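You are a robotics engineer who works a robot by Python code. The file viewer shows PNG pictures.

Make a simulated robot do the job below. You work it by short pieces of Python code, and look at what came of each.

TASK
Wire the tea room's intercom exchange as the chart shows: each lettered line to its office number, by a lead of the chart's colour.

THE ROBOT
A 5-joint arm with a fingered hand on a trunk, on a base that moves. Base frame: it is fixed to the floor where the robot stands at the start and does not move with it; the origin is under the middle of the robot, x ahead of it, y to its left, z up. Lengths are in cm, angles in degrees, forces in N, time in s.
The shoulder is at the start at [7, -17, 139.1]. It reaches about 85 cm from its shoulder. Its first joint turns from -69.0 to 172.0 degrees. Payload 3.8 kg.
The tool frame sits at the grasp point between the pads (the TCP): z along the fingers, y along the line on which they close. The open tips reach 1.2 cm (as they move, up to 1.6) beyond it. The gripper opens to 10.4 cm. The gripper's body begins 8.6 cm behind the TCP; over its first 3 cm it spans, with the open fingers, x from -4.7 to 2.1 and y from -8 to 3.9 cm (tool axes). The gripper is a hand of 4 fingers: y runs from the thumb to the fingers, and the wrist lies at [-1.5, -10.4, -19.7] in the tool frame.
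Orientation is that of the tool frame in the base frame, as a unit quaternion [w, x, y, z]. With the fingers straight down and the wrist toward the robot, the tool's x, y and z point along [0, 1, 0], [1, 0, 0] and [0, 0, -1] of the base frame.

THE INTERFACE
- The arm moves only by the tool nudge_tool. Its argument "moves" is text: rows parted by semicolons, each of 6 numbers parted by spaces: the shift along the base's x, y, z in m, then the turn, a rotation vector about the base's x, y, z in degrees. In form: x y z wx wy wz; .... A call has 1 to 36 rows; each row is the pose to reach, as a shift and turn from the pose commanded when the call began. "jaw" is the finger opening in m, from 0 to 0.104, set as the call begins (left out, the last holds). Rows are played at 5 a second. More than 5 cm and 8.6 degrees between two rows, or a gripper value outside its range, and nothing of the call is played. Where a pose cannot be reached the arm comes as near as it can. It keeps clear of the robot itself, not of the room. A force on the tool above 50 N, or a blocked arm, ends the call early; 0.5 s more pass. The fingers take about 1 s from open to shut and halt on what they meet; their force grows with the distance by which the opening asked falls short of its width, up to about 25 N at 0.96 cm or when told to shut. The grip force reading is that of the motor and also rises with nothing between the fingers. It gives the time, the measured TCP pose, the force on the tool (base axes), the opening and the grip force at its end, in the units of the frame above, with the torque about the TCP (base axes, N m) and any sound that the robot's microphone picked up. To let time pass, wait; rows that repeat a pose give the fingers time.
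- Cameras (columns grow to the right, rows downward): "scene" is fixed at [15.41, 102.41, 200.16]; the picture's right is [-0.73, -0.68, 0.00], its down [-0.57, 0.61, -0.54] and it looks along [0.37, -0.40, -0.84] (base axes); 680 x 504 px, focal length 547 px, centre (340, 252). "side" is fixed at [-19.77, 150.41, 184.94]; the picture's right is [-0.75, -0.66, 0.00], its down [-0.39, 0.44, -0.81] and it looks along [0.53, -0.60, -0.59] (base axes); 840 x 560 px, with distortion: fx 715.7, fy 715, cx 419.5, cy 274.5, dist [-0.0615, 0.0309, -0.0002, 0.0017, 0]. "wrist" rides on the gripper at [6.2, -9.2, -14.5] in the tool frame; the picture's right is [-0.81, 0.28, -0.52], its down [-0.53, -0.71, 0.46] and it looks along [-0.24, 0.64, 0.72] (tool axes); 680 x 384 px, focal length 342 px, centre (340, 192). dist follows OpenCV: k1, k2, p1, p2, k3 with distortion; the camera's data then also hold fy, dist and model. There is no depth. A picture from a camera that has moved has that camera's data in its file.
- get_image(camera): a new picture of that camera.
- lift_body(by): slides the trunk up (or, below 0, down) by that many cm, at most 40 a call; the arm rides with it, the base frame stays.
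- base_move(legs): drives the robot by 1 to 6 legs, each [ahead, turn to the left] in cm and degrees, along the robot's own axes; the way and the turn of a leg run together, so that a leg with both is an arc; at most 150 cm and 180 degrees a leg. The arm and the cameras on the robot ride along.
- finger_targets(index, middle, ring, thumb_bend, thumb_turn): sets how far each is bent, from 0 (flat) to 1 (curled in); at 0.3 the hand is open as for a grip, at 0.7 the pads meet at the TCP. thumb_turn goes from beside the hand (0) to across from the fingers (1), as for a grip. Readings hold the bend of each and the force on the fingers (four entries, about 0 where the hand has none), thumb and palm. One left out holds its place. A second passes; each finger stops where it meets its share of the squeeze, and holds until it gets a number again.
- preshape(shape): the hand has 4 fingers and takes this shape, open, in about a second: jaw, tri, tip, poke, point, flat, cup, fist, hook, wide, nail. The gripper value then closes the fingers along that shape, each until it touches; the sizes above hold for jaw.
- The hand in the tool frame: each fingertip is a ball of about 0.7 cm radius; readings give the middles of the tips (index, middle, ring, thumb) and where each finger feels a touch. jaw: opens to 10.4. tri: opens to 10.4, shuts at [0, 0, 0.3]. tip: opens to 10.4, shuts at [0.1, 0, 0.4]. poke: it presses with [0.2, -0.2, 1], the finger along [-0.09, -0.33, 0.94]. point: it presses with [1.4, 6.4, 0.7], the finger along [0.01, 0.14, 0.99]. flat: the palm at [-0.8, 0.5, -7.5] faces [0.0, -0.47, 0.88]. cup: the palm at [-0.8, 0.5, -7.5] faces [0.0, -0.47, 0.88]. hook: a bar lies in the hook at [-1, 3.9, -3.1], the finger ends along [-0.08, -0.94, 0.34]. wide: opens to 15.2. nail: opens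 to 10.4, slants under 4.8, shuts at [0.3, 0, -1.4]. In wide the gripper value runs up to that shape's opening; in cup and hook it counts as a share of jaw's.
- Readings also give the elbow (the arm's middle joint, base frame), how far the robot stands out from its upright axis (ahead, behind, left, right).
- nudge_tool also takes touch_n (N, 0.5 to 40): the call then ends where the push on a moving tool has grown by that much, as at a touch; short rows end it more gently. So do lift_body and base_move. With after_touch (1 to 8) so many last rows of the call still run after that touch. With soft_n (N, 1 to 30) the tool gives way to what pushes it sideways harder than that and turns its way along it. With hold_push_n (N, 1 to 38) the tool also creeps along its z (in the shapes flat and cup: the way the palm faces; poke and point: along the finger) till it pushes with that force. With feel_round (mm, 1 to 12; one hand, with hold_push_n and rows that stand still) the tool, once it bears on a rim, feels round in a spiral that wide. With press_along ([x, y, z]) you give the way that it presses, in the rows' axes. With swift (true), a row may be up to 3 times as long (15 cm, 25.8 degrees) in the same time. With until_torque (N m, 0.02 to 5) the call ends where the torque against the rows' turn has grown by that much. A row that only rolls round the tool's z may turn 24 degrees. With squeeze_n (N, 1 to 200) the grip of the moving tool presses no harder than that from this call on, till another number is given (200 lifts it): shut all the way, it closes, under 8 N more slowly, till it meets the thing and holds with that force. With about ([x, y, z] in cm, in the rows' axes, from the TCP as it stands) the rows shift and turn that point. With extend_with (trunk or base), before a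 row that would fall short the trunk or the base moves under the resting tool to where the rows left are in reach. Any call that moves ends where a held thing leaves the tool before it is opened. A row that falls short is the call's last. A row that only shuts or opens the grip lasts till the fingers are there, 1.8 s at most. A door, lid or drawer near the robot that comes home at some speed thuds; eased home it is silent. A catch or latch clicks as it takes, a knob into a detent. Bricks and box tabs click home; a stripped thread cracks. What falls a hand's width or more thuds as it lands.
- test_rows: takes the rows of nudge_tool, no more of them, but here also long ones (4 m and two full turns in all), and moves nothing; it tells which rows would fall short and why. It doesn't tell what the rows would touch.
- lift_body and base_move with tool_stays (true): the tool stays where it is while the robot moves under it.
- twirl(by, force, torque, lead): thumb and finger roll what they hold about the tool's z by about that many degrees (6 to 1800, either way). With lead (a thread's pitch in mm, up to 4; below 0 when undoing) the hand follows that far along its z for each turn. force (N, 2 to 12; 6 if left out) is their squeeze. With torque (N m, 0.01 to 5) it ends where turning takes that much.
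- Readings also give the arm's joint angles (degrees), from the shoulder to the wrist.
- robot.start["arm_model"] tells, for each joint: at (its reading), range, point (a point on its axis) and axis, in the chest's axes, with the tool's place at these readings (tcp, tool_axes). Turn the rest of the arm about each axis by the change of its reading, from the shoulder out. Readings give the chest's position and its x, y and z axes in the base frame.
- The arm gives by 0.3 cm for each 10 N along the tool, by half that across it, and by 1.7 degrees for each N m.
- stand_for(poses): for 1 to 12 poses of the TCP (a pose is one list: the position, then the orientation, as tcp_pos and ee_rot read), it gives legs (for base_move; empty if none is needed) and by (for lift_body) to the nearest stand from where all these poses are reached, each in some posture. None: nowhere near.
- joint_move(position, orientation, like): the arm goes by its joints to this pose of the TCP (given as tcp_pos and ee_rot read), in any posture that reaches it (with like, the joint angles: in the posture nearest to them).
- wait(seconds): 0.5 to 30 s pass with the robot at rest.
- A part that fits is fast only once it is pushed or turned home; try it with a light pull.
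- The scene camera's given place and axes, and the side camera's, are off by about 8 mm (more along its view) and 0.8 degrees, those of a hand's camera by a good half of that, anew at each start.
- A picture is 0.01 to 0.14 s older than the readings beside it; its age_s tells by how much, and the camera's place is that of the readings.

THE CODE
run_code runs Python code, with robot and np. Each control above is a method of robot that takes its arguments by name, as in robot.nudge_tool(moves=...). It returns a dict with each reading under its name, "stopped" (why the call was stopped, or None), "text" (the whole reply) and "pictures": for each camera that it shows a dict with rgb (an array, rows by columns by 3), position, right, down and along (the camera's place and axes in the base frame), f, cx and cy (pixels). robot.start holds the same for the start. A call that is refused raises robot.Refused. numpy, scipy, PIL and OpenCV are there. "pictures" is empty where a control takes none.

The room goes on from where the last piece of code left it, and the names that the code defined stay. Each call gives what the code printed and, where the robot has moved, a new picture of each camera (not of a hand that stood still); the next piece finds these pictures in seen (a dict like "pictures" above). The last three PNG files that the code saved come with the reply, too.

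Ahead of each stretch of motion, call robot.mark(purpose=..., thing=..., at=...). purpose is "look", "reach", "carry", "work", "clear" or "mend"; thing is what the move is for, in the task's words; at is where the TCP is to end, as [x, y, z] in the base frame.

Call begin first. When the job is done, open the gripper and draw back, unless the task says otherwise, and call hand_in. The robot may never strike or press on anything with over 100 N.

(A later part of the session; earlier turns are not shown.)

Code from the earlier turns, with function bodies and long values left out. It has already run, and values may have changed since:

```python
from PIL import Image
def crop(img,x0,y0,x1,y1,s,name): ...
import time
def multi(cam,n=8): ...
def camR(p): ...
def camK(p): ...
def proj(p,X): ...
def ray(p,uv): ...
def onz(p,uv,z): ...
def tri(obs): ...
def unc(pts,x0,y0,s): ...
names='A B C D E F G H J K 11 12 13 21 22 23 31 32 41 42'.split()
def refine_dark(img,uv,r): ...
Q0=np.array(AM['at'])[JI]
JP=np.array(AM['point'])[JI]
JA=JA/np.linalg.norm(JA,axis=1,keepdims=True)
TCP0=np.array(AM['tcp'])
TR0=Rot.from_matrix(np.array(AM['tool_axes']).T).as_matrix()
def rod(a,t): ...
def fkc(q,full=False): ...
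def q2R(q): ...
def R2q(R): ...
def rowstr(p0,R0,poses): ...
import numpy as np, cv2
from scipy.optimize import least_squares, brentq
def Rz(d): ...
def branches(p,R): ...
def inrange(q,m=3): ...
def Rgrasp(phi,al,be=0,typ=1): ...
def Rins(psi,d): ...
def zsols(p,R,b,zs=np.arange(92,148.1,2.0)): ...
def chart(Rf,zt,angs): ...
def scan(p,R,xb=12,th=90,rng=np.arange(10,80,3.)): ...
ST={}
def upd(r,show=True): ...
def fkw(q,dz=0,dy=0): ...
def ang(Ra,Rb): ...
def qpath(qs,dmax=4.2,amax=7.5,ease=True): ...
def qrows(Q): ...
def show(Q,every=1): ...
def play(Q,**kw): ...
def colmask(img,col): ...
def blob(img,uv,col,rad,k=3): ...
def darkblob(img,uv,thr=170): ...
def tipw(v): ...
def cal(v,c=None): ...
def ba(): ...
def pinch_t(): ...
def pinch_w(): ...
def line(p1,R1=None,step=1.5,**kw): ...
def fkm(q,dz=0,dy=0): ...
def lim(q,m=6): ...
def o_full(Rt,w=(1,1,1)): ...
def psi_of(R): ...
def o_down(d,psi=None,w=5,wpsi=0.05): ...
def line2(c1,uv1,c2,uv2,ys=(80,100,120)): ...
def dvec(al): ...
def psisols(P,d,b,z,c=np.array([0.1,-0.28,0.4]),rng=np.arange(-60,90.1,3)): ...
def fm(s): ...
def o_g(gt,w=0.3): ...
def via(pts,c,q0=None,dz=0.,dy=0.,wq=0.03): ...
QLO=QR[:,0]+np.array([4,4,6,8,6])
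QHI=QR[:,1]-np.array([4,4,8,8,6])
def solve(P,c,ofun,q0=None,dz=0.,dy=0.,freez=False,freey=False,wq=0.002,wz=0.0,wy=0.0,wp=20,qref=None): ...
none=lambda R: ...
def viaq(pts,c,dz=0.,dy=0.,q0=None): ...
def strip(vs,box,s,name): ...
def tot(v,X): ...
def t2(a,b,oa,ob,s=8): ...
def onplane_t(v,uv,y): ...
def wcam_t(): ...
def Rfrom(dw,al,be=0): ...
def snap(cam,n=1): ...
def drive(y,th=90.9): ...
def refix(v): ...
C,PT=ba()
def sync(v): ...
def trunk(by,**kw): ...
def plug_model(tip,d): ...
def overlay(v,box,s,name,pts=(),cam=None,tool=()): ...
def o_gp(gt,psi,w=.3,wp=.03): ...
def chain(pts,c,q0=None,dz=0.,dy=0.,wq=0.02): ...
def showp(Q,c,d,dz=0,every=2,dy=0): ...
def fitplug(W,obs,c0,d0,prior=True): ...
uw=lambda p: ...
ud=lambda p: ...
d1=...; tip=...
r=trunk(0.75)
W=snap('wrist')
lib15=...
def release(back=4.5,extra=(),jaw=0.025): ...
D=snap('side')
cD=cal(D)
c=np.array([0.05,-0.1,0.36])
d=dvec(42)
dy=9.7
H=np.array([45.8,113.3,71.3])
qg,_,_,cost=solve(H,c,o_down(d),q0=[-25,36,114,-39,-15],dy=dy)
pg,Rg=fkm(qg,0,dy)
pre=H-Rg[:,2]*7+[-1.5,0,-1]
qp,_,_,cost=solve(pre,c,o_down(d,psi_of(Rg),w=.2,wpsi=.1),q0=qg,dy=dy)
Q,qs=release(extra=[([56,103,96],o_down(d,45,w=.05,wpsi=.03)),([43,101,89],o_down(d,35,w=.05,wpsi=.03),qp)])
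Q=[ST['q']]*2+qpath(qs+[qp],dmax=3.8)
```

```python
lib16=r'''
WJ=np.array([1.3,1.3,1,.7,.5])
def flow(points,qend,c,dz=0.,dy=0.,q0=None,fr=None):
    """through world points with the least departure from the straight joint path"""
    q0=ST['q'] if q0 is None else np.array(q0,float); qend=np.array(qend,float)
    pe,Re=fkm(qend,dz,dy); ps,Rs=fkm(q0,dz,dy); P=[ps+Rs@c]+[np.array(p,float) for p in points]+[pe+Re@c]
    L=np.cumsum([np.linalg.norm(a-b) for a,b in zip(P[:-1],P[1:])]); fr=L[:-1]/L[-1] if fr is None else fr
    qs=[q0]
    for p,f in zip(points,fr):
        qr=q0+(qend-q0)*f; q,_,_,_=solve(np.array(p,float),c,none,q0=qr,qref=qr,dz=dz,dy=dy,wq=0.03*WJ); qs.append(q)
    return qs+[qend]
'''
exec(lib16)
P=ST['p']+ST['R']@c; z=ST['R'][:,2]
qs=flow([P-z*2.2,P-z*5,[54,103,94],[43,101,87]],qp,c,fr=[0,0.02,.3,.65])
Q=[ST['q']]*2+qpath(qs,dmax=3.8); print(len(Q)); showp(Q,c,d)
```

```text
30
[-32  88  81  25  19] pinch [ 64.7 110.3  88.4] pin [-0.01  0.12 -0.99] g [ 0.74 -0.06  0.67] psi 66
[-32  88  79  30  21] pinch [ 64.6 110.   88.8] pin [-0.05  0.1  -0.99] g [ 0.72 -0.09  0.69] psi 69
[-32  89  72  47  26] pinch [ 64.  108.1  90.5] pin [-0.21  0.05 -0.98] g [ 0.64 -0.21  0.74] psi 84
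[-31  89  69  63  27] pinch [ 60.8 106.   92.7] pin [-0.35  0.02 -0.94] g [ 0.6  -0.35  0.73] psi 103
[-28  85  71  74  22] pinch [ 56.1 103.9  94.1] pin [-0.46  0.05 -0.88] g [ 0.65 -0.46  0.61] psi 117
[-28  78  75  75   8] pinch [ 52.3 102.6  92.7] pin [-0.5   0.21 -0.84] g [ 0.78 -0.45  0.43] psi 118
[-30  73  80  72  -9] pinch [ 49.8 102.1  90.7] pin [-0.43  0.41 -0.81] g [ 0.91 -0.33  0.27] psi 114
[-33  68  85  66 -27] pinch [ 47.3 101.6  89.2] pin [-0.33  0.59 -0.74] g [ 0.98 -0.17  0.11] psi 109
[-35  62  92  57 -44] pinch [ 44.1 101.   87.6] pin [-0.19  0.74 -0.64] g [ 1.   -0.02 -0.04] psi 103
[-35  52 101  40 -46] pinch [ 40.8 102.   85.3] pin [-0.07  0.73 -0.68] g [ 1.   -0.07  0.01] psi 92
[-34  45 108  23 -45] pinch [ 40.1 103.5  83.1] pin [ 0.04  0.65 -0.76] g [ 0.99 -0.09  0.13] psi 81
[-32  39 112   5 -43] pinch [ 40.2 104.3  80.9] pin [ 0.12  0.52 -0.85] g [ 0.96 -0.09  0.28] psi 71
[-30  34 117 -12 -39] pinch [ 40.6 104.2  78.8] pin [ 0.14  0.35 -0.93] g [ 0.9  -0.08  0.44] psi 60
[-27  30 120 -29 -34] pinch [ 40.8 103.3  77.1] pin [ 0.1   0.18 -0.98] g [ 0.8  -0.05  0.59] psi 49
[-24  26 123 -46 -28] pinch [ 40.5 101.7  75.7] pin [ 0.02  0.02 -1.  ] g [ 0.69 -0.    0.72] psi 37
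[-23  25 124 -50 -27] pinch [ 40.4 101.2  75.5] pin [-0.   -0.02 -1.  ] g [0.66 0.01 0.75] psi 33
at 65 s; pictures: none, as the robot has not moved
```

```python
lib17=r'''
HS=np.array([[0,2,.4,.95],[0,-2,.3,.95],[.2,3,-2,.95],[.5,3.2,-5,1.1],[0,-3.2,-2,1.1],[0,-4,-5,1.6],[0,-3.5,-8,1.8],[-1,1.5,-2.9,.85],[-2.7,1.3,-3.5,.85],[-2.9,3.2,-4.8,1],[-2.5,-.7,-5.5,.8],
 [-3,2,-8,1.7],[.7,2,-8,1.7],[-3,-1.5,-10.5,1.8],[.6,-1.5,-10.5,1.8],[-1.5,-5.5,-13.5,3.8],[-1.5,-7.5,-16,4],[-1.5,-10.4,-19.7,4.8],[6.6,-10.2,-15.6,2.3]])
def rodv(a,t):
    K=np.array([[0,-a[2],a[1]],[a[2],0,-a[0]],[-a[1],a[0],0]])
    return np.eye(3)+np.sin(t)[:,None,None]*K+(1-np.cos(t))[:,None,None]*(K@K)
def fkv(Q,dz=0.,dy=0.):
    Q=np.atleast_2d(Q); n=len(Q); R=np.tile(np.eye(3),(n,1,1)); t=np.zeros((n,3)); pts=[]
    for i in range(5):
        pts.append(R@JP[i]+t); Ri=rodv(JA[i],np.radians(Q[:,i]-Q0[i])); ti=JP[i]-Ri@JP[i]
        t=np.einsum('nij,nj->ni',R,ti)+t; R=R@Ri
    hy=np.array([np.cos(np.radians(ST['b'][2])),np.sin(np.radians(ST['b'][2])),0])
    p0,R0=fkw(ST['q']); o=ST['cp']+[0,0,dz]+hy*dy+ST['p']-p0; C=ST['cR']
    return (R@TCP0+t)@C.T+o,(ST['R']@R0.T@C)@R@TR0,[p@C.T+o for p in pts]
def spheres(Q,dz=0.,dy=0.,held=None):
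    p,R,J=fkv(Q,dz,dy); H=HS if held is None else np.r_[HS,[np.r_[held,.3]]]
    X=p[:,None,:]+np.einsum('nij,kj->nki',R,H[:,:3])
    A=np.stack([J[2]+(J[3]-J[2])*f for f in (0,.25,.5,.75)]+[J[1]+(J[2]-J[1])*f for f in (.4,.7)],1)
    return np.concatenate([X,A],1),np.r_[H[:,3],[5.5,5,5,5,6,6]],p,R
def sdbox(X,c,R,h):
    q=np.abs((X-c)@R)-h; return np.linalg.norm(np.maximum(q,0),axis=-1)+np.minimum(q.max(-1),0)
def sdseg(X,a,b):
    ab=b-a; t=np.clip(((X-a)@ab)/(ab@ab),0,1); return np.linalg.norm(X-a-t[...,None]*ab,axis=-1)
_ch=np.radians(-18.5); CHR=Rz(1.1)@np.array([[np.cos(_ch),0,-np.sin(_ch)],[0,1,0],[np.sin(_ch),0,np.cos(_ch)]])
BOX={'table':(np.array([73.0,80,41.3]),Rz(1.1),np.array([23.9,78,41.3])),'mat':(np.array([72.8,37.7,82.8]),np.eye(3),np.array([20.8,28,.2])),
     'panel':(np.array([67.05,98.65,84.9]),Rz(-5.76),np.array([9.5,23.9,2.25])),'chart':(np.array([86.2,93,93.9]),CHR,np.array([.7,20.3,12.4]))}
FILLED={}; CORDS=[]
def hard(X,skip=()):
    D=[sdbox(X,*b) for b in BOX.values()]
    D+=[sdseg(X,PT[n]+[0,0,.5],PT[n]+[0,0,3.6])-.72 for n in FILLED if n not in skip]
    return np.min(D,0)
def soft(X):
    if not CORDS: return np.full(X.shape[:-1],99.)
    P=np.concatenate(CORDS); return np.sqrt(np.maximum(((X*X).sum(-1)[...,None]+(P*P).sum(-1)-2*X@P.T).min(-1),1e-9))-.2
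def selfd(X,dz,dy):
    hy=np.array([np.cos(np.radians(ST['b'][2])),np.sin(np.radians(ST['b'][2])),0]); o=ST['cp']+[0,0,dz]+hy*dy
    return sdbox(X,o+ST['cR']@[-5,0,-30],ST['cR'],np.array([17,14,50.]))
def clear(Q,dz=0.,dy=0.,held=None,skip=()):
    X,r,p,R=spheres(np.array(Q),dz,dy,held); D=hard(X,skip)-r; i=np.unravel_index(D.argmin(),D.shape)
    return round(float(D.min()),2),int(i[0]),int(i[1]),round(float((soft(X)-r).min()),1)
def plan(qa,qb,c,vias=(),dz=0.,dy=0.,N=12,marg=2.0,held=None,wsoft=.3,init=None,extra=None,wrot=1.,skip=()):
    """vias: (index of knot, world point, weight). returns knots"""
    qa=np.array(qa,float); qb=np.array(qb,float); M=2*N+1
    t=np.linspace(0,1,N+1); Qi=qa+(qb-qa)*t[:,None] if init is None else np.array([np.interp(t,np.linspace(0,1,len(init)),np.array(init)[:,j]) for j in range(5)]).T
    X,r,p,R=spheres(np.array([qa,qb]),dz,dy,held); De=hard(X,skip)-r; ramp=np.linspace(0,1,M)[:,None]*N*.6
    mg=np.minimum(marg,np.minimum(De[0]-.1+ramp,De[1]-.1+ramp[::-1]))
    def res_batch(xs):
        B=len(xs); K=np.concatenate([np.tile(qa,(B,1,1)),xs.reshape(B,-1,5),np.tile(qb,(B,1,1))],1)
        F=np.zeros((B,M,5)); F[:,::2]=K; F[:,1::2]=(K[:,1:]+K[:,:-1])/2
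        X,r,p,R=spheres(F.reshape(-1,5),dz,dy,held); X=X.reshape(B,M,-1,3); R=R.reshape(B,M,3,3); P=(p.reshape(B,M,3)+R@c)
        out=[(np.diff(K,axis=1)*WJ*.05),(np.diff(K,2,axis=1)*WJ*.08),np.diff(P[:,::2],axis=1)*.18,np.diff(P[:,::2],2,axis=1)*.25,np.diff(R[:,::2],axis=1)*3*wrot,
             np.maximum(0,mg-(hard(X,skip)-r))*3,np.maximum(0,1.-(soft(X)-r))*wsoft,np.maximum(0,2-(selfd(X[:,:,:len(HS)],dz,dy)-r[:len(HS)]))]
        out+=[(P[:,2*i]-np.array(v))*np.array(w) for i,v,w in vias]
        if extra is not None: out.append(extra(P[:,::2],R[:,::2]))
        return np.concatenate([o.reshape(B,-1) for o in out],1)
    def jac(x):
        xs=np.r_[[x],x+np.eye(len(x))*.02]; r=res_batch(xs); return ((r[1:]-r[0])/.02).T
    lo=np.tile(QLO,N-1); hi=np.tile(QHI,N-1)
    s=least_squares(lambda x:res_batch(x[None])[0],np.clip(Qi[1:-1].ravel(),lo+.01,hi-.01),jac=jac,bounds=(lo,hi),max_nfev=40,ftol=1e-3)
    return [qa]+list(s.x.reshape(-1,5))+[qb]
def dense(P,step=1.):
    P=np.array(P,float); L=np.r_[0,np.cumsum(np.linalg.norm(np.diff(P,axis=0),axis=1))]; s=np.arange(0,L[-1]+step,step)
    return np.array([np.interp(s,L,P[:,j]) for j in range(3)]).T
def hangcord(j,H):
    J=PT[j]; e=np.array([48.3,H[1],83.]); u=(e-J)*[1,1,0]; u/=np.linalg.norm(u)
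    return dense([J+[0,0,4.2],J+u*.7+[0,0,6.5],J+u*3+[0,0,8],J+u*6+[0,0,6.8],e,np.array(H)+[0,0,3]])
'''
exec(lib17)
FILLED['13']='red'; CORDS[:]=[hangcord('13',H)]
t=time.time(); K=plan(ST['q'],qp,c,vias=[(1,P-z*2.0,1.5),(2,P-z*4.,.4)],N=14); print(time.time()-t)
Q=[ST['q']]*2+qpath(K,dmax=3.8); print(len(Q),clear(Q[4:])); showp(Q,c,d)
```

```text
2.894695281982422
18 (1.02, 0, 1, 0.5)
[-32  88  81  25  19] pinch [ 64.7 110.3  88.4] pin [-0.01  0.12 -0.99] g [ 0.74 -0.06  0.67] psi 66
[-32  88  79  30  21] pinch [ 64.9 110.   88.8] pin [-0.04  0.11 -0.99] g [ 0.72 -0.09  0.69] psi 69
[-32  88  74  46  27] pinch [ 63.  108.1  90.1] pin [-0.24  0.05 -0.97] g [ 0.62 -0.25  0.74] psi 85
[-28  85  83  40  29] pinch [ 56.8 109.9  90.7] pin [-0.34  0.1  -0.93] g [ 0.61 -0.35  0.71] psi 92
[-26  78  95  23  24] pinch [ 52.  110.9  89.1] pin [-0.33  0.19 -0.92] g [ 0.64 -0.38  0.67] psi 87
[-26  68 106   6  17] pinch [ 47.9 110.5  87.1] pin [-0.29  0.26 -0.92] g [ 0.67 -0.38  0.64] psi 79
[-26  55 116 -11   5] pinch [ 44.3 108.6  84.6] pin [-0.22  0.3  -0.93] g [ 0.69 -0.36  0.63] psi 69
[-25  40 121 -28 -10] pinch [ 42.5 105.6  80.4] pin [-0.1   0.22 -0.97] g [ 0.7  -0.23  0.67] psi 54
[-24  28 123 -45 -24] pinch [ 40.9 102.1  76.4] pin [-0.02  0.04 -1.  ] g [ 0.67 -0.04  0.74] psi 37
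[-23  25 124 -50 -27] pinch [ 40.4 101.2  75.5] pin [-0.   -0.02 -1.  ] g [0.66 0.01 0.75] psi 33
at 65 s; pictures: none, as the robot has not moved
```

```python
K=plan(ST['q'],qp,c,vias=[(1,P-z*2.0,1.5),(2,P-z*4.,.4),(5,[54,103.5,92],[0,.6,0]),(8,[46,103,88],[0,.6,0])],N=14,wsoft=1.5)
Q=[ST['q']]*2+qpath(K,dmax=3.8); cl=clear(Q[5:]); print(len(Q),cl); showp(Q,c,d,every=3)
```

```text
19 (1.71, 0, 1, 1.8)
[-32  88  81  25  19] pinch [ 64.7 110.3  88.4] pin [-0.01  0.12 -0.99] g [ 0.74 -0.06  0.67] psi 66
[-33  88  75  38  18] pinch [ 64.8 109.   89. ] pin [-0.06  0.11 -0.99] g [ 0.72 -0.1   0.69] psi 75
[-33  89  86  39  20] pinch [ 55.  108.8  89.7] pin [-0.21  0.07 -0.97] g [ 0.67 -0.22  0.71] psi 92
[-36  82 106  17  14] pinch [ 45.7 106.1  85.6] pin [-0.21  0.08 -0.98] g [ 0.67 -0.22  0.71] psi 89
[-36  61 117  -6  -1] pinch [ 42.9 103.   81.1] pin [-0.13  0.18 -0.98] g [ 0.72 -0.2   0.67] psi 72
[-30  38 120 -28 -17] pinch [ 42.4 102.2  77.1] pin [-0.03  0.14 -0.99] g [ 0.72 -0.13  0.68] psi 50
[-23  25 124 -50 -27] pinch [ 40.4 101.2  75.5] pin [-0.   -0.02 -1.  ] g [0.66 0.01 0.75] psi 33
[-23  25 124 -50 -27] pinch [ 40.4 101.2  75.5] pin [-0.   -0.02 -1.  ] g [0.66 0.01 0.75] psi 33
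at 65 s; pictures: none, as the robot has not moved
```

```python
K=plan(ST['q'],qp,c,vias=[(1,P-z*1.8,3),(2,P-z*3.8,2),(6,[54,103.5,92],[0,.6,0.2]),(9,[46,103,88],[0,.6,0])],N=14,wsoft=1.5)
Q=[ST['q']]*2+qpath(K,dmax=3.8); print(len(Q),[clear([q])[0] for q in Q]); showp(Q[:10],c,d,every=1)
```

```text
20 [0.08, 0.08, 0.2, 0.4, 0.85, 1.22, 2.53, 2.4, 3.68, 2.69, 2.19, 2.41, 2.59, 2.86, 3.27, 3.99, 4.57, 5.12, 5.43, 5.59]
[-32  88  81  25  19] pinch [ 64.7 110.3  88.4] pin [-0.01  0.12 -0.99] g [ 0.74 -0.06  0.67] psi 66
[-32  88  81  25  19] pinch [ 64.7 110.3  88.4] pin [-0.01  0.12 -0.99] g [ 0.74 -0.06  0.67] psi 66
[-32  88  79  30  17] pinch [ 64.7 110.   88.7] pin [-0.01  0.13 -0.99] g [ 0.75 -0.06  0.66] psi 69
[-32  88  76  38  16] pinch [ 64.4 109.3  89.3] pin [-0.05  0.14 -0.99] g [ 0.75 -0.09  0.66] psi 76
[-32  88  73  47  17] pinch [ 63.8 108.3  90.2] pin [-0.11  0.12 -0.99] g [ 0.73 -0.14  0.67] psi 83
[-32  89  74  51  20] pinch [ 61.7 108.   91. ] pin [-0.19  0.08 -0.98] g [ 0.69 -0.2   0.7 ] psi 90
[-32  90  79  50  21] pinch [ 58. 108.  91.] pin [-0.23  0.06 -0.97] g [ 0.67 -0.24  0.7 ] psi 95
[-33  89  85  45  21] pinch [ 54.5 108.   90.2] pin [-0.25  0.05 -0.97] g [ 0.65 -0.26  0.71] psi 97
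[-34  88  92  38  21] pinch [ 51.1 107.6  89. ] pin [-0.27  0.03 -0.96] g [ 0.64 -0.27  0.72] psi 98
[-35  86  98  31  20] pinch [ 47.9 106.7  87.5] pin [-0.28  0.03 -0.96] g [ 0.62 -0.28  0.73] psi 98
[-35  86  98  31  20] pinch [ 47.9 106.7  87.5] pin [-0.28  0.03 -0.96] g [ 0.62 -0.28  0.73] psi 98
at 65 s; pictures: none, as the robot has not moved
```

```python
robot.mark(purpose='clear',thing='red plug in jack 13',at=[40.4,101.2,75.8])
r=play(Q,jaw=0.026,squeeze_n=5); Wa=snap('wrist')
robot.mark(purpose='reach',thing='free plug of the red lead',at=[45.6,113.2,71.6])
r=drive(70); W=snap('wrist'); sync(W)
overlay(W,(140,130,440,384),4,'a.png',pts=plug_model(H-[0,0,4.35],[0,0,-1]))
overlay(Wa,(140,130,440,384),4,'b.png',pts=plug_model(H-[0,0,4.35],[0,0,-1]))
```

```text
t70.5 p[ 40.31 101.26  75.86] q[-23.3  25.1 123.4 -49.  -26.5] b[10.65 60.26 90.5 ] z120.41 F[ 0.1 -0.1 -0.3] w2.69 g0.0 
   > joints allow a turn about the tool's z of: [0.0, 0.0]
t72.0 p[ 39.75 110.93  75.88] q[-23.5  25.1 123.5 -49.  -26.5] b[10.54 69.87 91.  ] z120.35 F[-0.2 -0.2  0.1] w2.69 g0.0
at 72 s; pictures: scene, wrist, side, a.png, b.png
```

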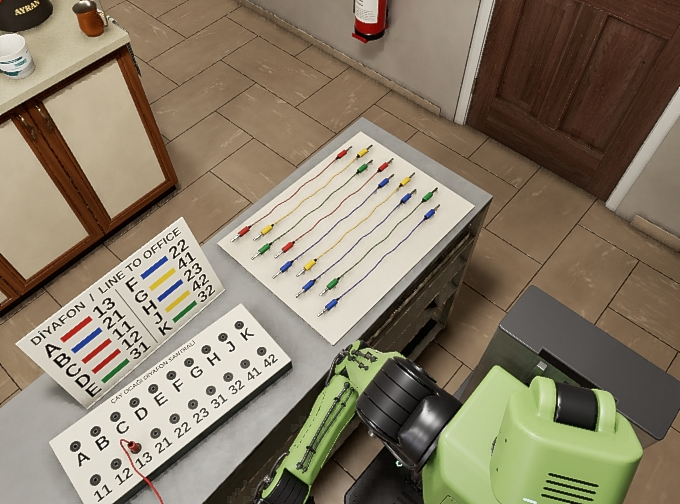

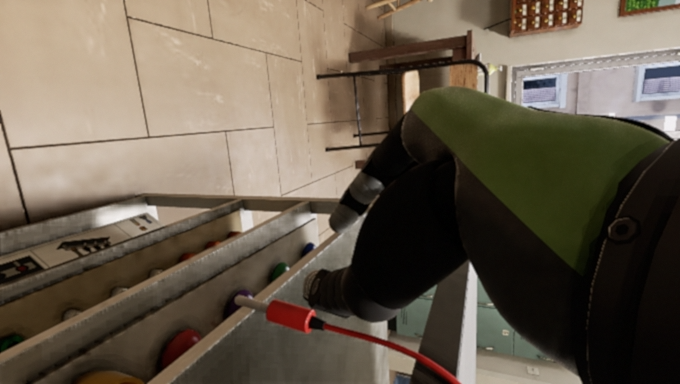

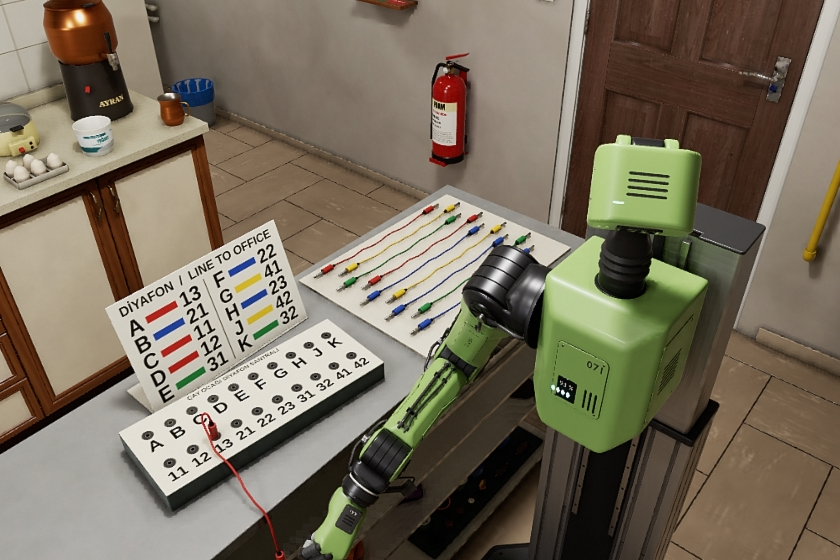

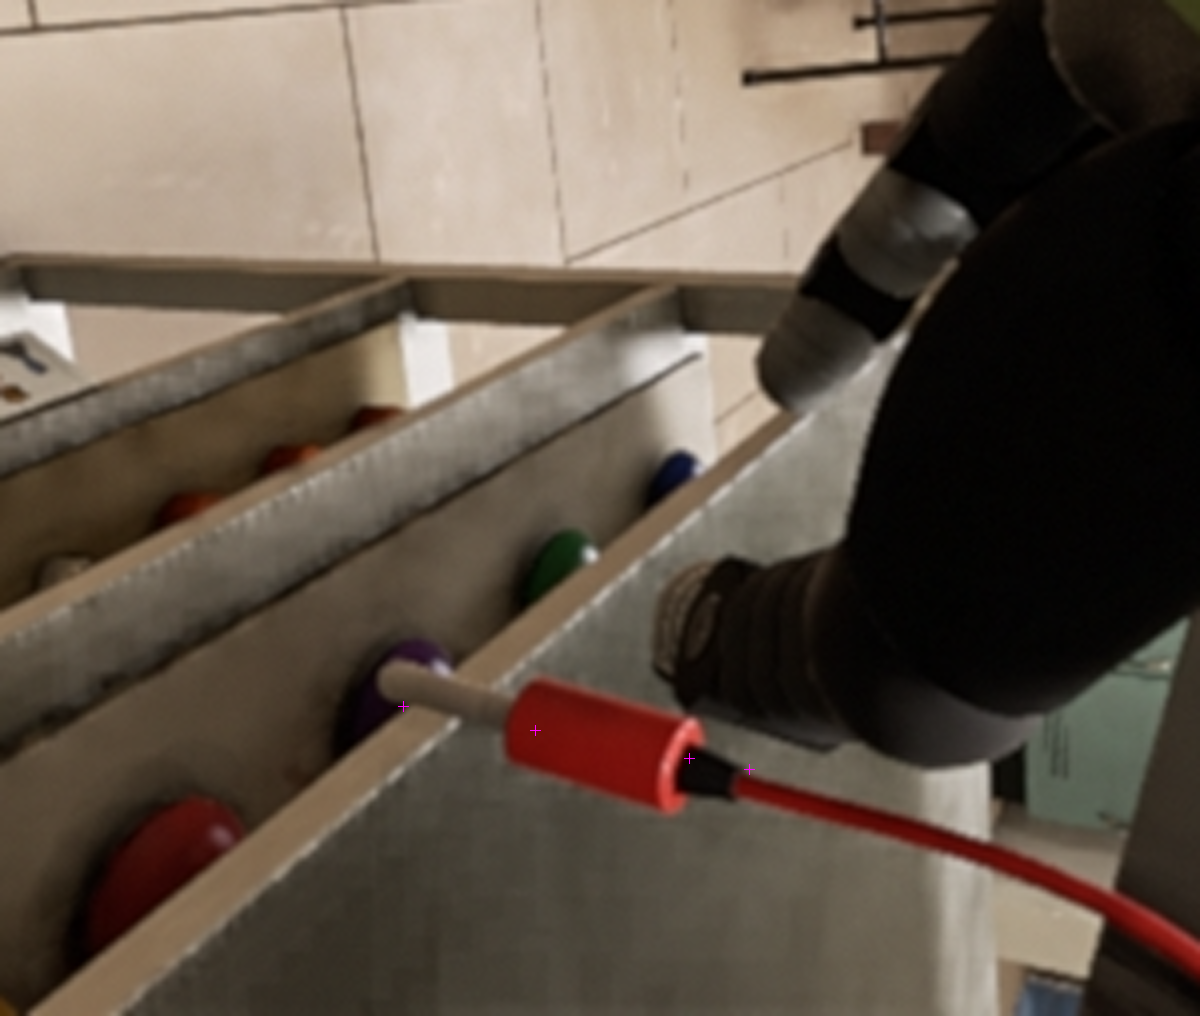

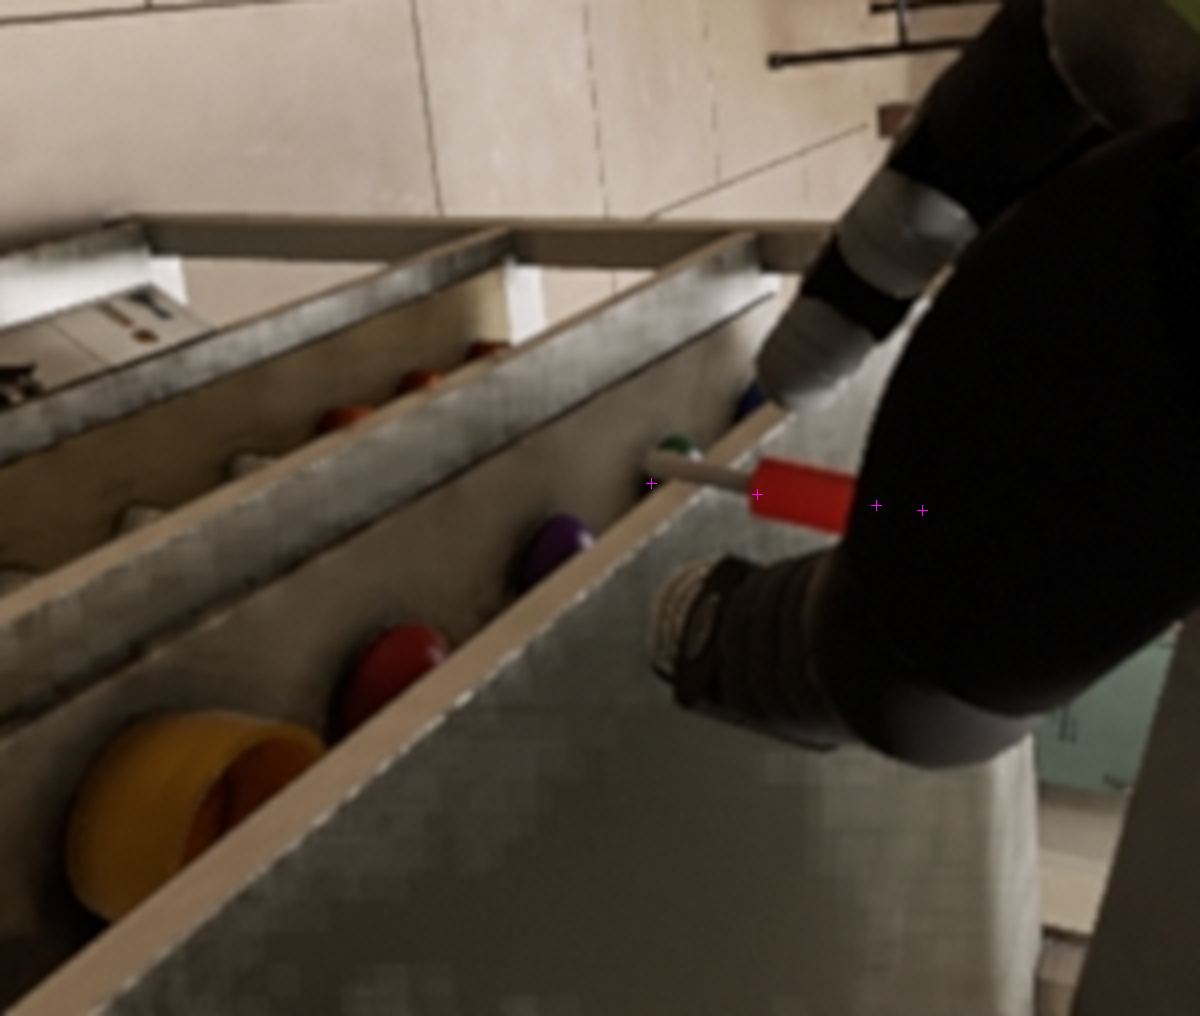

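```python
lib18=r'''
def fitworld(obs,C0,d0):
    d0=np.array(d0,float); d0/=np.linalg.norm(d0)
    def un(x):
        d=d0+np.cross(x[3:6],d0); d/=np.linalg.norm(d); return x[:3],d
    def res(x):
        Cc,d=un(x); T=Cc+4.35*d; r=[]
        for v,s,uv,sg in obs:
            cv=cal(v)
            if s is None:
                a,b=proj(cv,[T,T-5*d]); t=(b-a)/np.linalg.norm(b-a); e=np.array(uv)-a; r.append([(e[0]*t[1]-e[1]*t[0])/sg])
            else: r.append((proj(cv,T-s*d)[0]-uv)/sg)
        r.append(x[3:6]/.3); return np.concatenate(r)
    s=least_squares(res,np.r_[C0,0,0,0]); Cc,d=un(s.x); sd=np.sqrt(np.diag(np.linalg.inv(s.jac.T@s.jac)))
    print('centre',Cc,'dir',d,'sd',sd,'res',np.round(s.fun,1)); return Cc,d
def o_dir(d,dw,psi=None,w=1.,wpsi=.03):
    dw=np.array(dw,float)
    return lambda R: np.r_[np.degrees(R@d-dw)*w,0 if psi is None else (psi_of(R)-psi)*wpsi]
'''
exec(lib18)
u4=lambda p:unc([p],140,130,4)[0]
H,hd=fitworld([(W,0,u4((378,675)),1.5),(W,2.85,u4((524,722)),1.5),(W,5.85,u4((680,764)),1.5),(W,6.95,u4((737,781)),1.5),(Wa,0,u4((645,460)),1.5),(Wa,2.85,u4((761,487)),1.5),(D,5.85,unc([(497,640)],230,490,10)[0],.5)],H,[0,0,-1])
d=dvec(42)
qg,_,_,cost=solve(H-hd*.2,c,o_dir(d,hd),q0=ST['q']); pg,Rg=fkm(qg); print(qg,psi_of(Rg),cost)
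qa,_,_,_=solve(H-hd*.2-Rg[:,2]*3,c,o_dir(d,hd,w=.3),q0=qg)
Q=qpath([ST['q'],qa,qg],dmax=1.8); showp(Q,c,d,every=1); print(clear(Q))
```

```text
centre [ 45.68 113.03  71.32] dir [-0.16 -0.05 -0.99] sd [0.06 0.07 0.07 0.03 0.02 0.3 ] res [ 0.9  0.6 -0.  -0.1  0.7  1.1  1.5  1.4 -0.6 -0.2 -1.6 -0.4  1.3  2.4 -0.2  0.5  0. ]
[-15.57  28.29 110.52 -52.63  -8.21] 16.040279693662654 0.0011786316571782255
[-22  26 123 -51 -23] pinch [ 40.6 111.3  75.5] pin [-0.04 -0.03 -1.  ] g [0.63 0.   0.77] psi 31
[-20  27 121 -55 -16] pinch [ 41.9 111.9  75.3] pin [-0.1  -0.04 -0.99] g [ 0.59 -0.01  0.81] psi 25
[-17  28 119 -58 -10] pinch [ 43.3 112.5  74.8] pin [-0.15 -0.04 -0.99] g [ 0.55 -0.01  0.84] psi 20
[-16  28 116 -58  -8] pinch [ 44.5 112.5  73.6] pin [-0.16 -0.06 -0.99] g [0.53 0.01 0.85] psi 16
[-16  28 112 -55  -8] pinch [ 45.3 112.8  72.2] pin [-0.16 -0.06 -0.99] g [0.53 0.01 0.85] psi 15
[-16  28 111 -53  -8] pinch [ 45.7 113.   71.5] pin [-0.16 -0.05 -0.99] g [0.54 0.   0.84] psi 16
[-16  28 111 -53  -8] pinch [ 45.7 113.   71.5] pin [-0.16 -0.05 -0.99] g [0.54 0.   0.84] psi 16
(1.29, 5, 1, 0.4)
at 72 s; pictures: none, as the robot has not moved
```

```python
r=play(Q); W2_=snap('wrist'); 
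overlay(W2_,(230,190,400,320),6,'a.png',tool=plug_model(c+4.55*d,d),pts=plug_model(H+4.35*hd,hd))
```

```text
t73.6 p[ 45.51 113.12  71.8 ] q[-15.6  28.3 110.5 -52.6  -8.1] b[10.54 69.86 91.  ] z120.30 F[0.4 0.1 0.1] w2.69 g0.0 
   > joints allow a turn about the tool's z of: [0.0, 0.0]
at 74 s; pictures: scene, wrist, side, a.png
```

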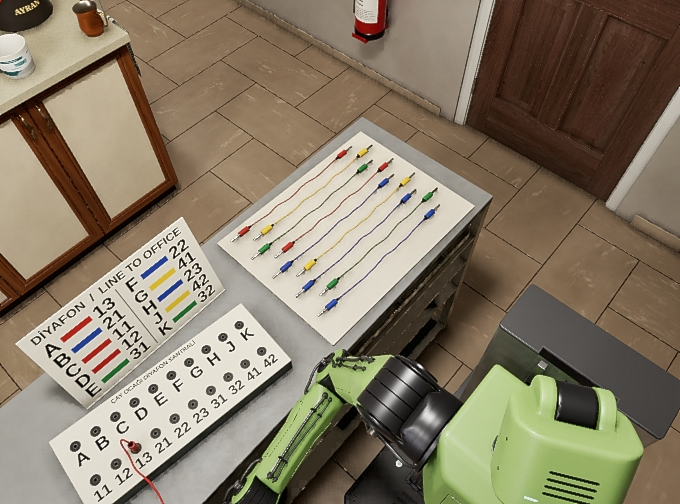

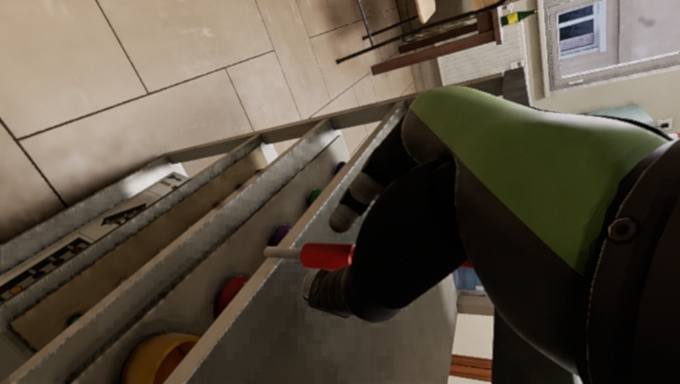

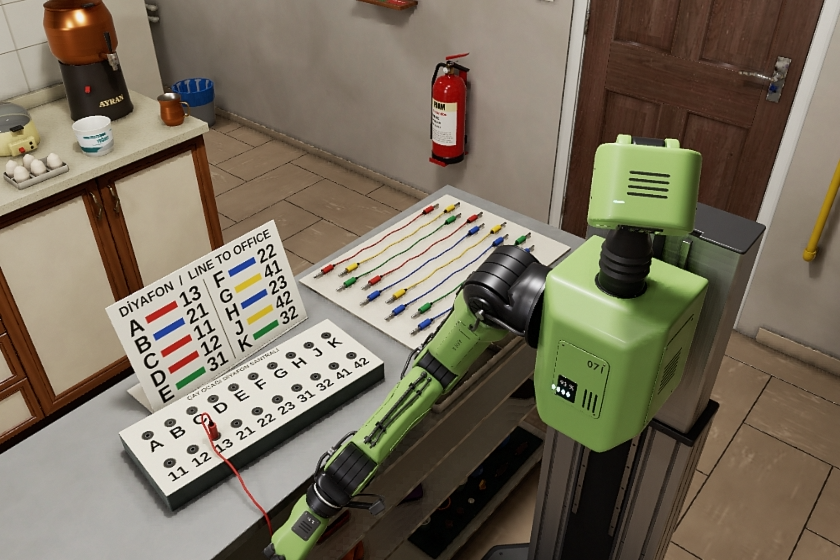

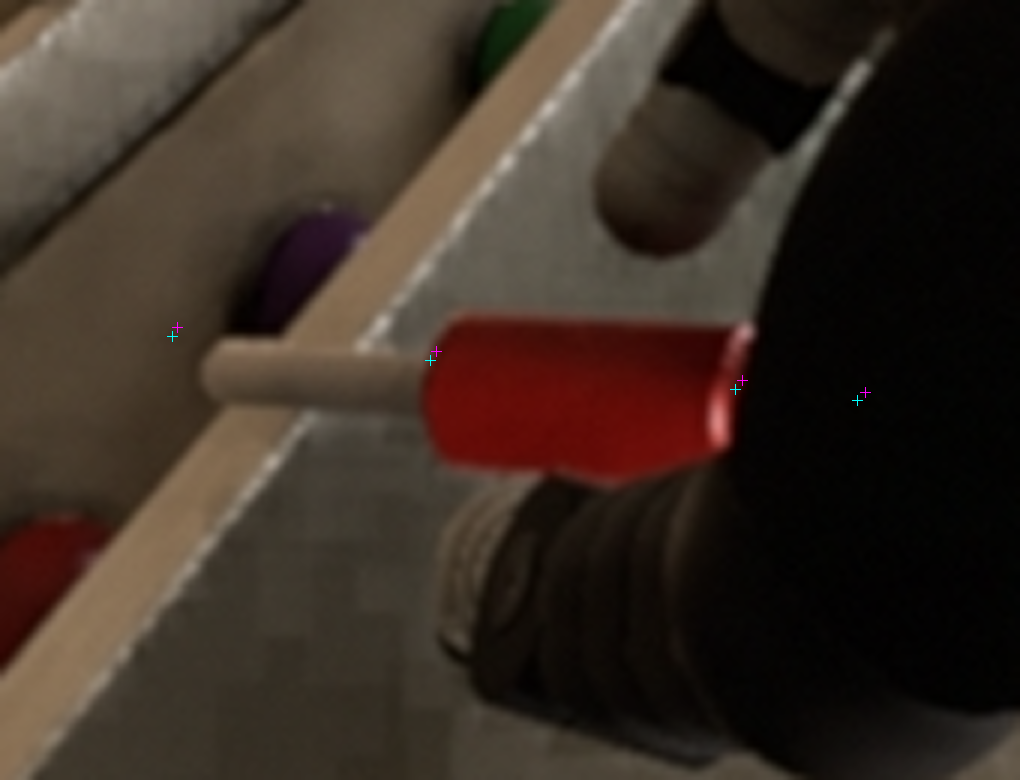

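```python
u6=lambda p:unc([p],230,190,6)[0]
D2_=snap('side')
oN=[(W2_,0,u6((202,369)),1.),(W2_,2.85,u6((446,389)),1.),(W2_,5.85,u6((742,410)),1.5)]
oW=[(W,0,u4((378,675)),1.5),(W,2.85,u4((524,722)),1.5),(W,5.85,u4((680,764)),1.5),(W,6.95,u4((737,781)),1.5)]
oA=[(Wa,0,u4((645,460)),1.5),(Wa,2.85,u4((761,487)),1.5)]
oD=[(D,5.85,unc([(497,640)],230,490,10)[0],.5)]
for o in (oN+oW+oA+oD,oN+oW+oA,oN+oW):
    Hn,hn=fitworld(o,H,hd); print('  tool',tot(W2_,Hn),W2_['tR'].T@hn,'depths',[(Hn-cal(v)['position'])@cal(v)['along'] for v in (W2_,W,Wa)])
Image.fromarray(np.hstack([overlay(D,(250,500,310,560),8,None),overlay(D2_,(250,500,310,560),8,None)])).save('a.png')
```

```text
centre [ 45.84 113.    71.31] dir [-0.1  -0.03 -0.99] sd [0.05 0.06 0.06 0.05 0.02 0.3 ] res [-1.3 -2.1 -0.4 -2.7  0.1 -1.9  1.4  3.7  0.1  2.1  0.4  2.2  1.2  2.2 -0.4  2.3 -1.6  1.3  1.3  1.3  0.1 -0.2 -0. ]
  tool [ 0.08 -0.14  0.47] [0.62 0.01 0.78] depths [np.float64(18.33630751630479), np.float64(22.86071553862374), np.float64(31.531011427415898)]
centre [ 45.25 112.22  71.83] dir [-0.04  0.05 -1.  ] sd [0.19 0.26 0.18 0.05 0.03 0.3 ] res [-1.2 -1.6 -1.7 -2.3 -0.7 -1.7  2.1  3.9  0.1  1.9  0.4  1.7  1.3  1.6  1.   1.7 -0.5 -0.   0.3 -0.4 -0. ]
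  tool [ 0.47 -0.72 -0.38] [0.55 0.06 0.83] depths [np.float64(17.241647004431364), np.float64(21.84186181361276), np.float64(30.50835395796788)]
centre [ 45.43 112.46  71.65] dir [-0.04  0.03 -1.  ] sd [0.37 0.5  0.36 0.07 0.04 0.3 ] res [-0.9 -1.3 -1.4 -2.2 -0.8 -1.9  1.9  4.2 -0.   2.   0.2  1.7  1.   1.5  0.3 -0.4 -0. ]
  tool [ 0.36 -0.54 -0.1 ] [0.56 0.05 0.83] depths [np.float64(17.587782362440954), np.float64(22.162692476577796), np.float64(30.830366621127467)]
at 74 s; pictures: a.png
```

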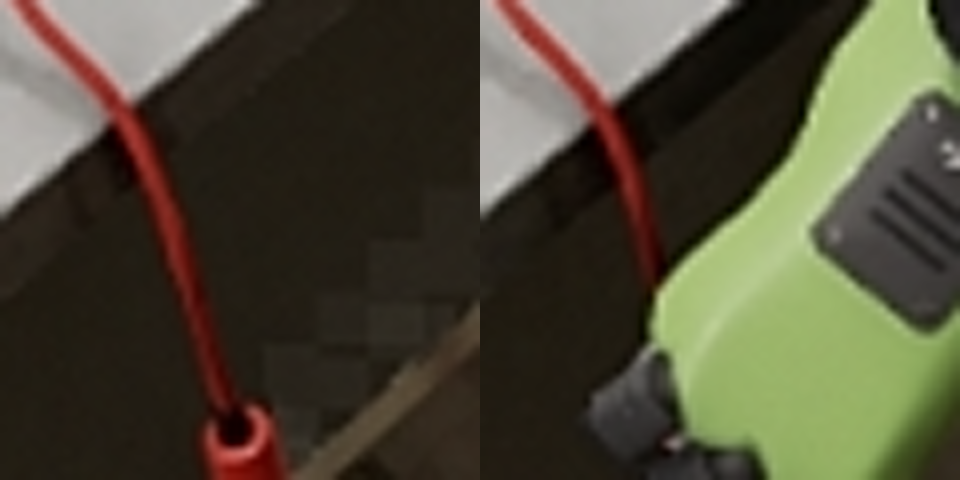

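```python
sync(W2_); d=dvec(50)
qg,_,_,cost=solve(H-hd*.2+[.05,0,0],c,o_dir(d,hd),q0=ST['q']); pg,Rg=fkm(qg); print(qg,psi_of(Rg),cost)
r=play(qpath([ST['q'],qg],dmax=1.5,amax=4)); W3_=snap('wrist'); print(tot(W3_,H))
overlay(W3_,(230,190,400,320),6,'a.png',tool=plug_model(c+4.55*d,d),pts=plug_model(H+4.35*hd,hd))
```

```text
[-21.06  30.71 109.74 -37.38 -17.1 ] 32.026117567910056 0.0006976964252167178
t75.6 p[ 45.45 113.14  72.13] q[-21.   30.8 109.8 -37.2 -17.2] b[10.54 69.86 91.  ] z120.30 F[0.1 0.2 0.1] w2.69 g0.0 
   > joints allow a turn about the tool's z of: [0.0, 0.0]
[ 0.37 -0.16  0.56]
at 76 s; pictures: scene, wrist, side, a.png
```

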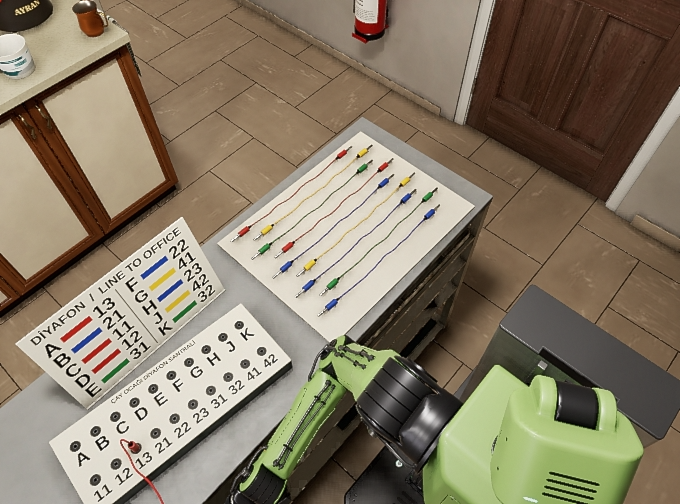

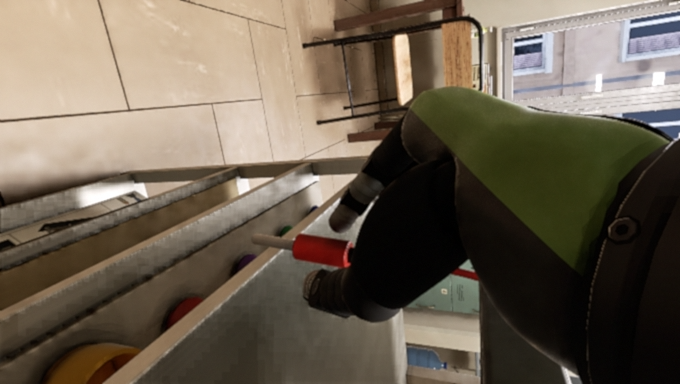

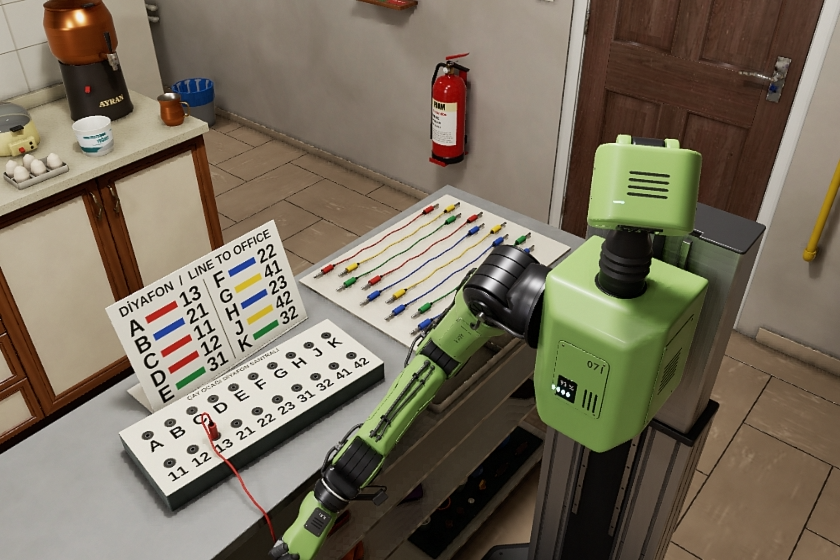

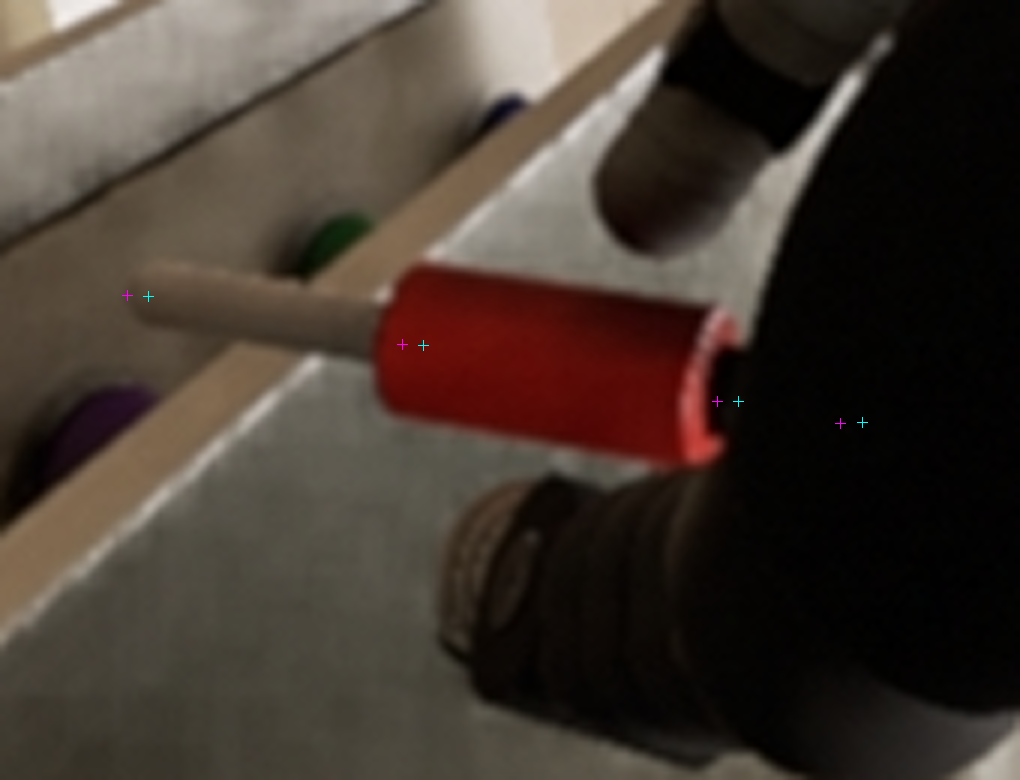

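```python
r=upd(robot.nudge_tool(moves='0 0 0 0 0 0; 0 0 0 0 0 0; 0 0 0 0 0 0; 0 0 0 0 0 0',jaw=0.0,squeeze_n=5)); print(ST['tips'][[0,3]],r['finger forces'])
W=snap('wrist'); sync(W); c=pinch_t(); d=dvec(48); tip=c+4.75*d
overlay(W,(230,190,400,320),6,'a.png',tool=plug_model(tip,d))
CORDS[:]=[]
qh,_,_,cost=solve(PT['A']+[0,0,2.0],tip,o_down(d),q0=[19,49,81,-77,7]); print(qh,cost)
P=pinch_w()
K=plan(ST['q'],qh,c,vias=[(2,P+[-2,1,5],.5),(6,[48,119,93],.3),(11,[68,120,95],.3)],N=14,held=tip,marg=2.5)
Q=qpath(K,dmax=3); print(len(Q),clear(Q,held=tip)); showp(Q,c,d)
```

```text
t77.3 p[ 45.37 113.13  72.03] q[-21.2  30.9 109.9 -37.2 -17.1] b[10.54 69.86 91.  ] z120.30 F[-0.5 -0.5 -1. ] w0.65 g4.9 
   > mean force: [-0.24, 0.06, -0.01]
   > touch: [[-0.04, 0.46, 0.5], -, -, [-0.13, -0.98, 0.48]]
   > joints allow a turn about the tool's z of: [0.0, 0.0]
[[ 0.17  0.91  0.51]
 [-0.03 -1.56  0.42]] [4.9, 0.0, 0.0, 0.1, 4.5, 0.1]
[ 19.02  52.9   87.03 -81.47   1.65] 0.000200381164509956
21 (1.38, 0, 1, 93.0)
[-21  32 111 -37 -14] pinch [ 45.4 113.7  72.8] pin [-0.17  0.01 -0.99] g [ 0.63 -0.09  0.77] psi 35
[-18  33 114 -36  -8] pinch [ 44.1 117.4  77.1] pin [-0.24  0.13 -0.96] g [ 0.62 -0.23  0.75] psi 44
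[-12  32 114 -35 -10] pinch [ 43.9 121.6  81.3] pin [-0.23  0.23 -0.95] g [ 0.65 -0.31  0.69] psi 49
[ -7  33 115 -39 -15] pinch [ 44.5 124.6  86.3] pin [-0.15  0.28 -0.95] g [ 0.72 -0.32  0.61] psi 48
[ -1  37 116 -46 -20] pinch [ 48.1 126.1  90.6] pin [ 0.03  0.26 -0.96] g [ 0.82 -0.21  0.53] psi 40
[  4  40 110 -50 -24] pinch [ 53.8 127.5  91.4] pin [ 0.14  0.19 -0.97] g [ 0.87 -0.11  0.49] psi 32
[  7  44 104 -54 -23] pinch [ 59.6 127.4  92.2] pin [ 0.21  0.12 -0.97] g [ 0.88 -0.04  0.47] psi 22
[ 10  48 100 -59 -18] pinch [ 65.1 125.8  93.3] pin [ 0.22  0.05 -0.98] g [ 0.87 -0.    0.49] psi 12
[ 12  52  96 -67 -10] pinch [ 70.  123.   94.6] pin [ 0.17  0.01 -0.99] g [ 0.85 -0.01  0.53] psi -0
[ 16  53  91 -75  -3] pinch [ 73.1 120.5  94.5] pin [ 0.08  0.01 -1.  ] g [ 0.79 -0.02  0.61] psi -13
[ 19  53  87 -81   2] pinch [ 74.2 118.2  93.9] pin [-0.  0. -1.] g [ 0.74 -0.    0.67] psi -25
[ 19  53  87 -81   2] pinch [ 74.2 118.2  93.9] pin [-0.  0. -1.] g [ 0.74 -0.    0.67] psi -25
at 77 s; pictures: scene, wrist, side, a.png
```

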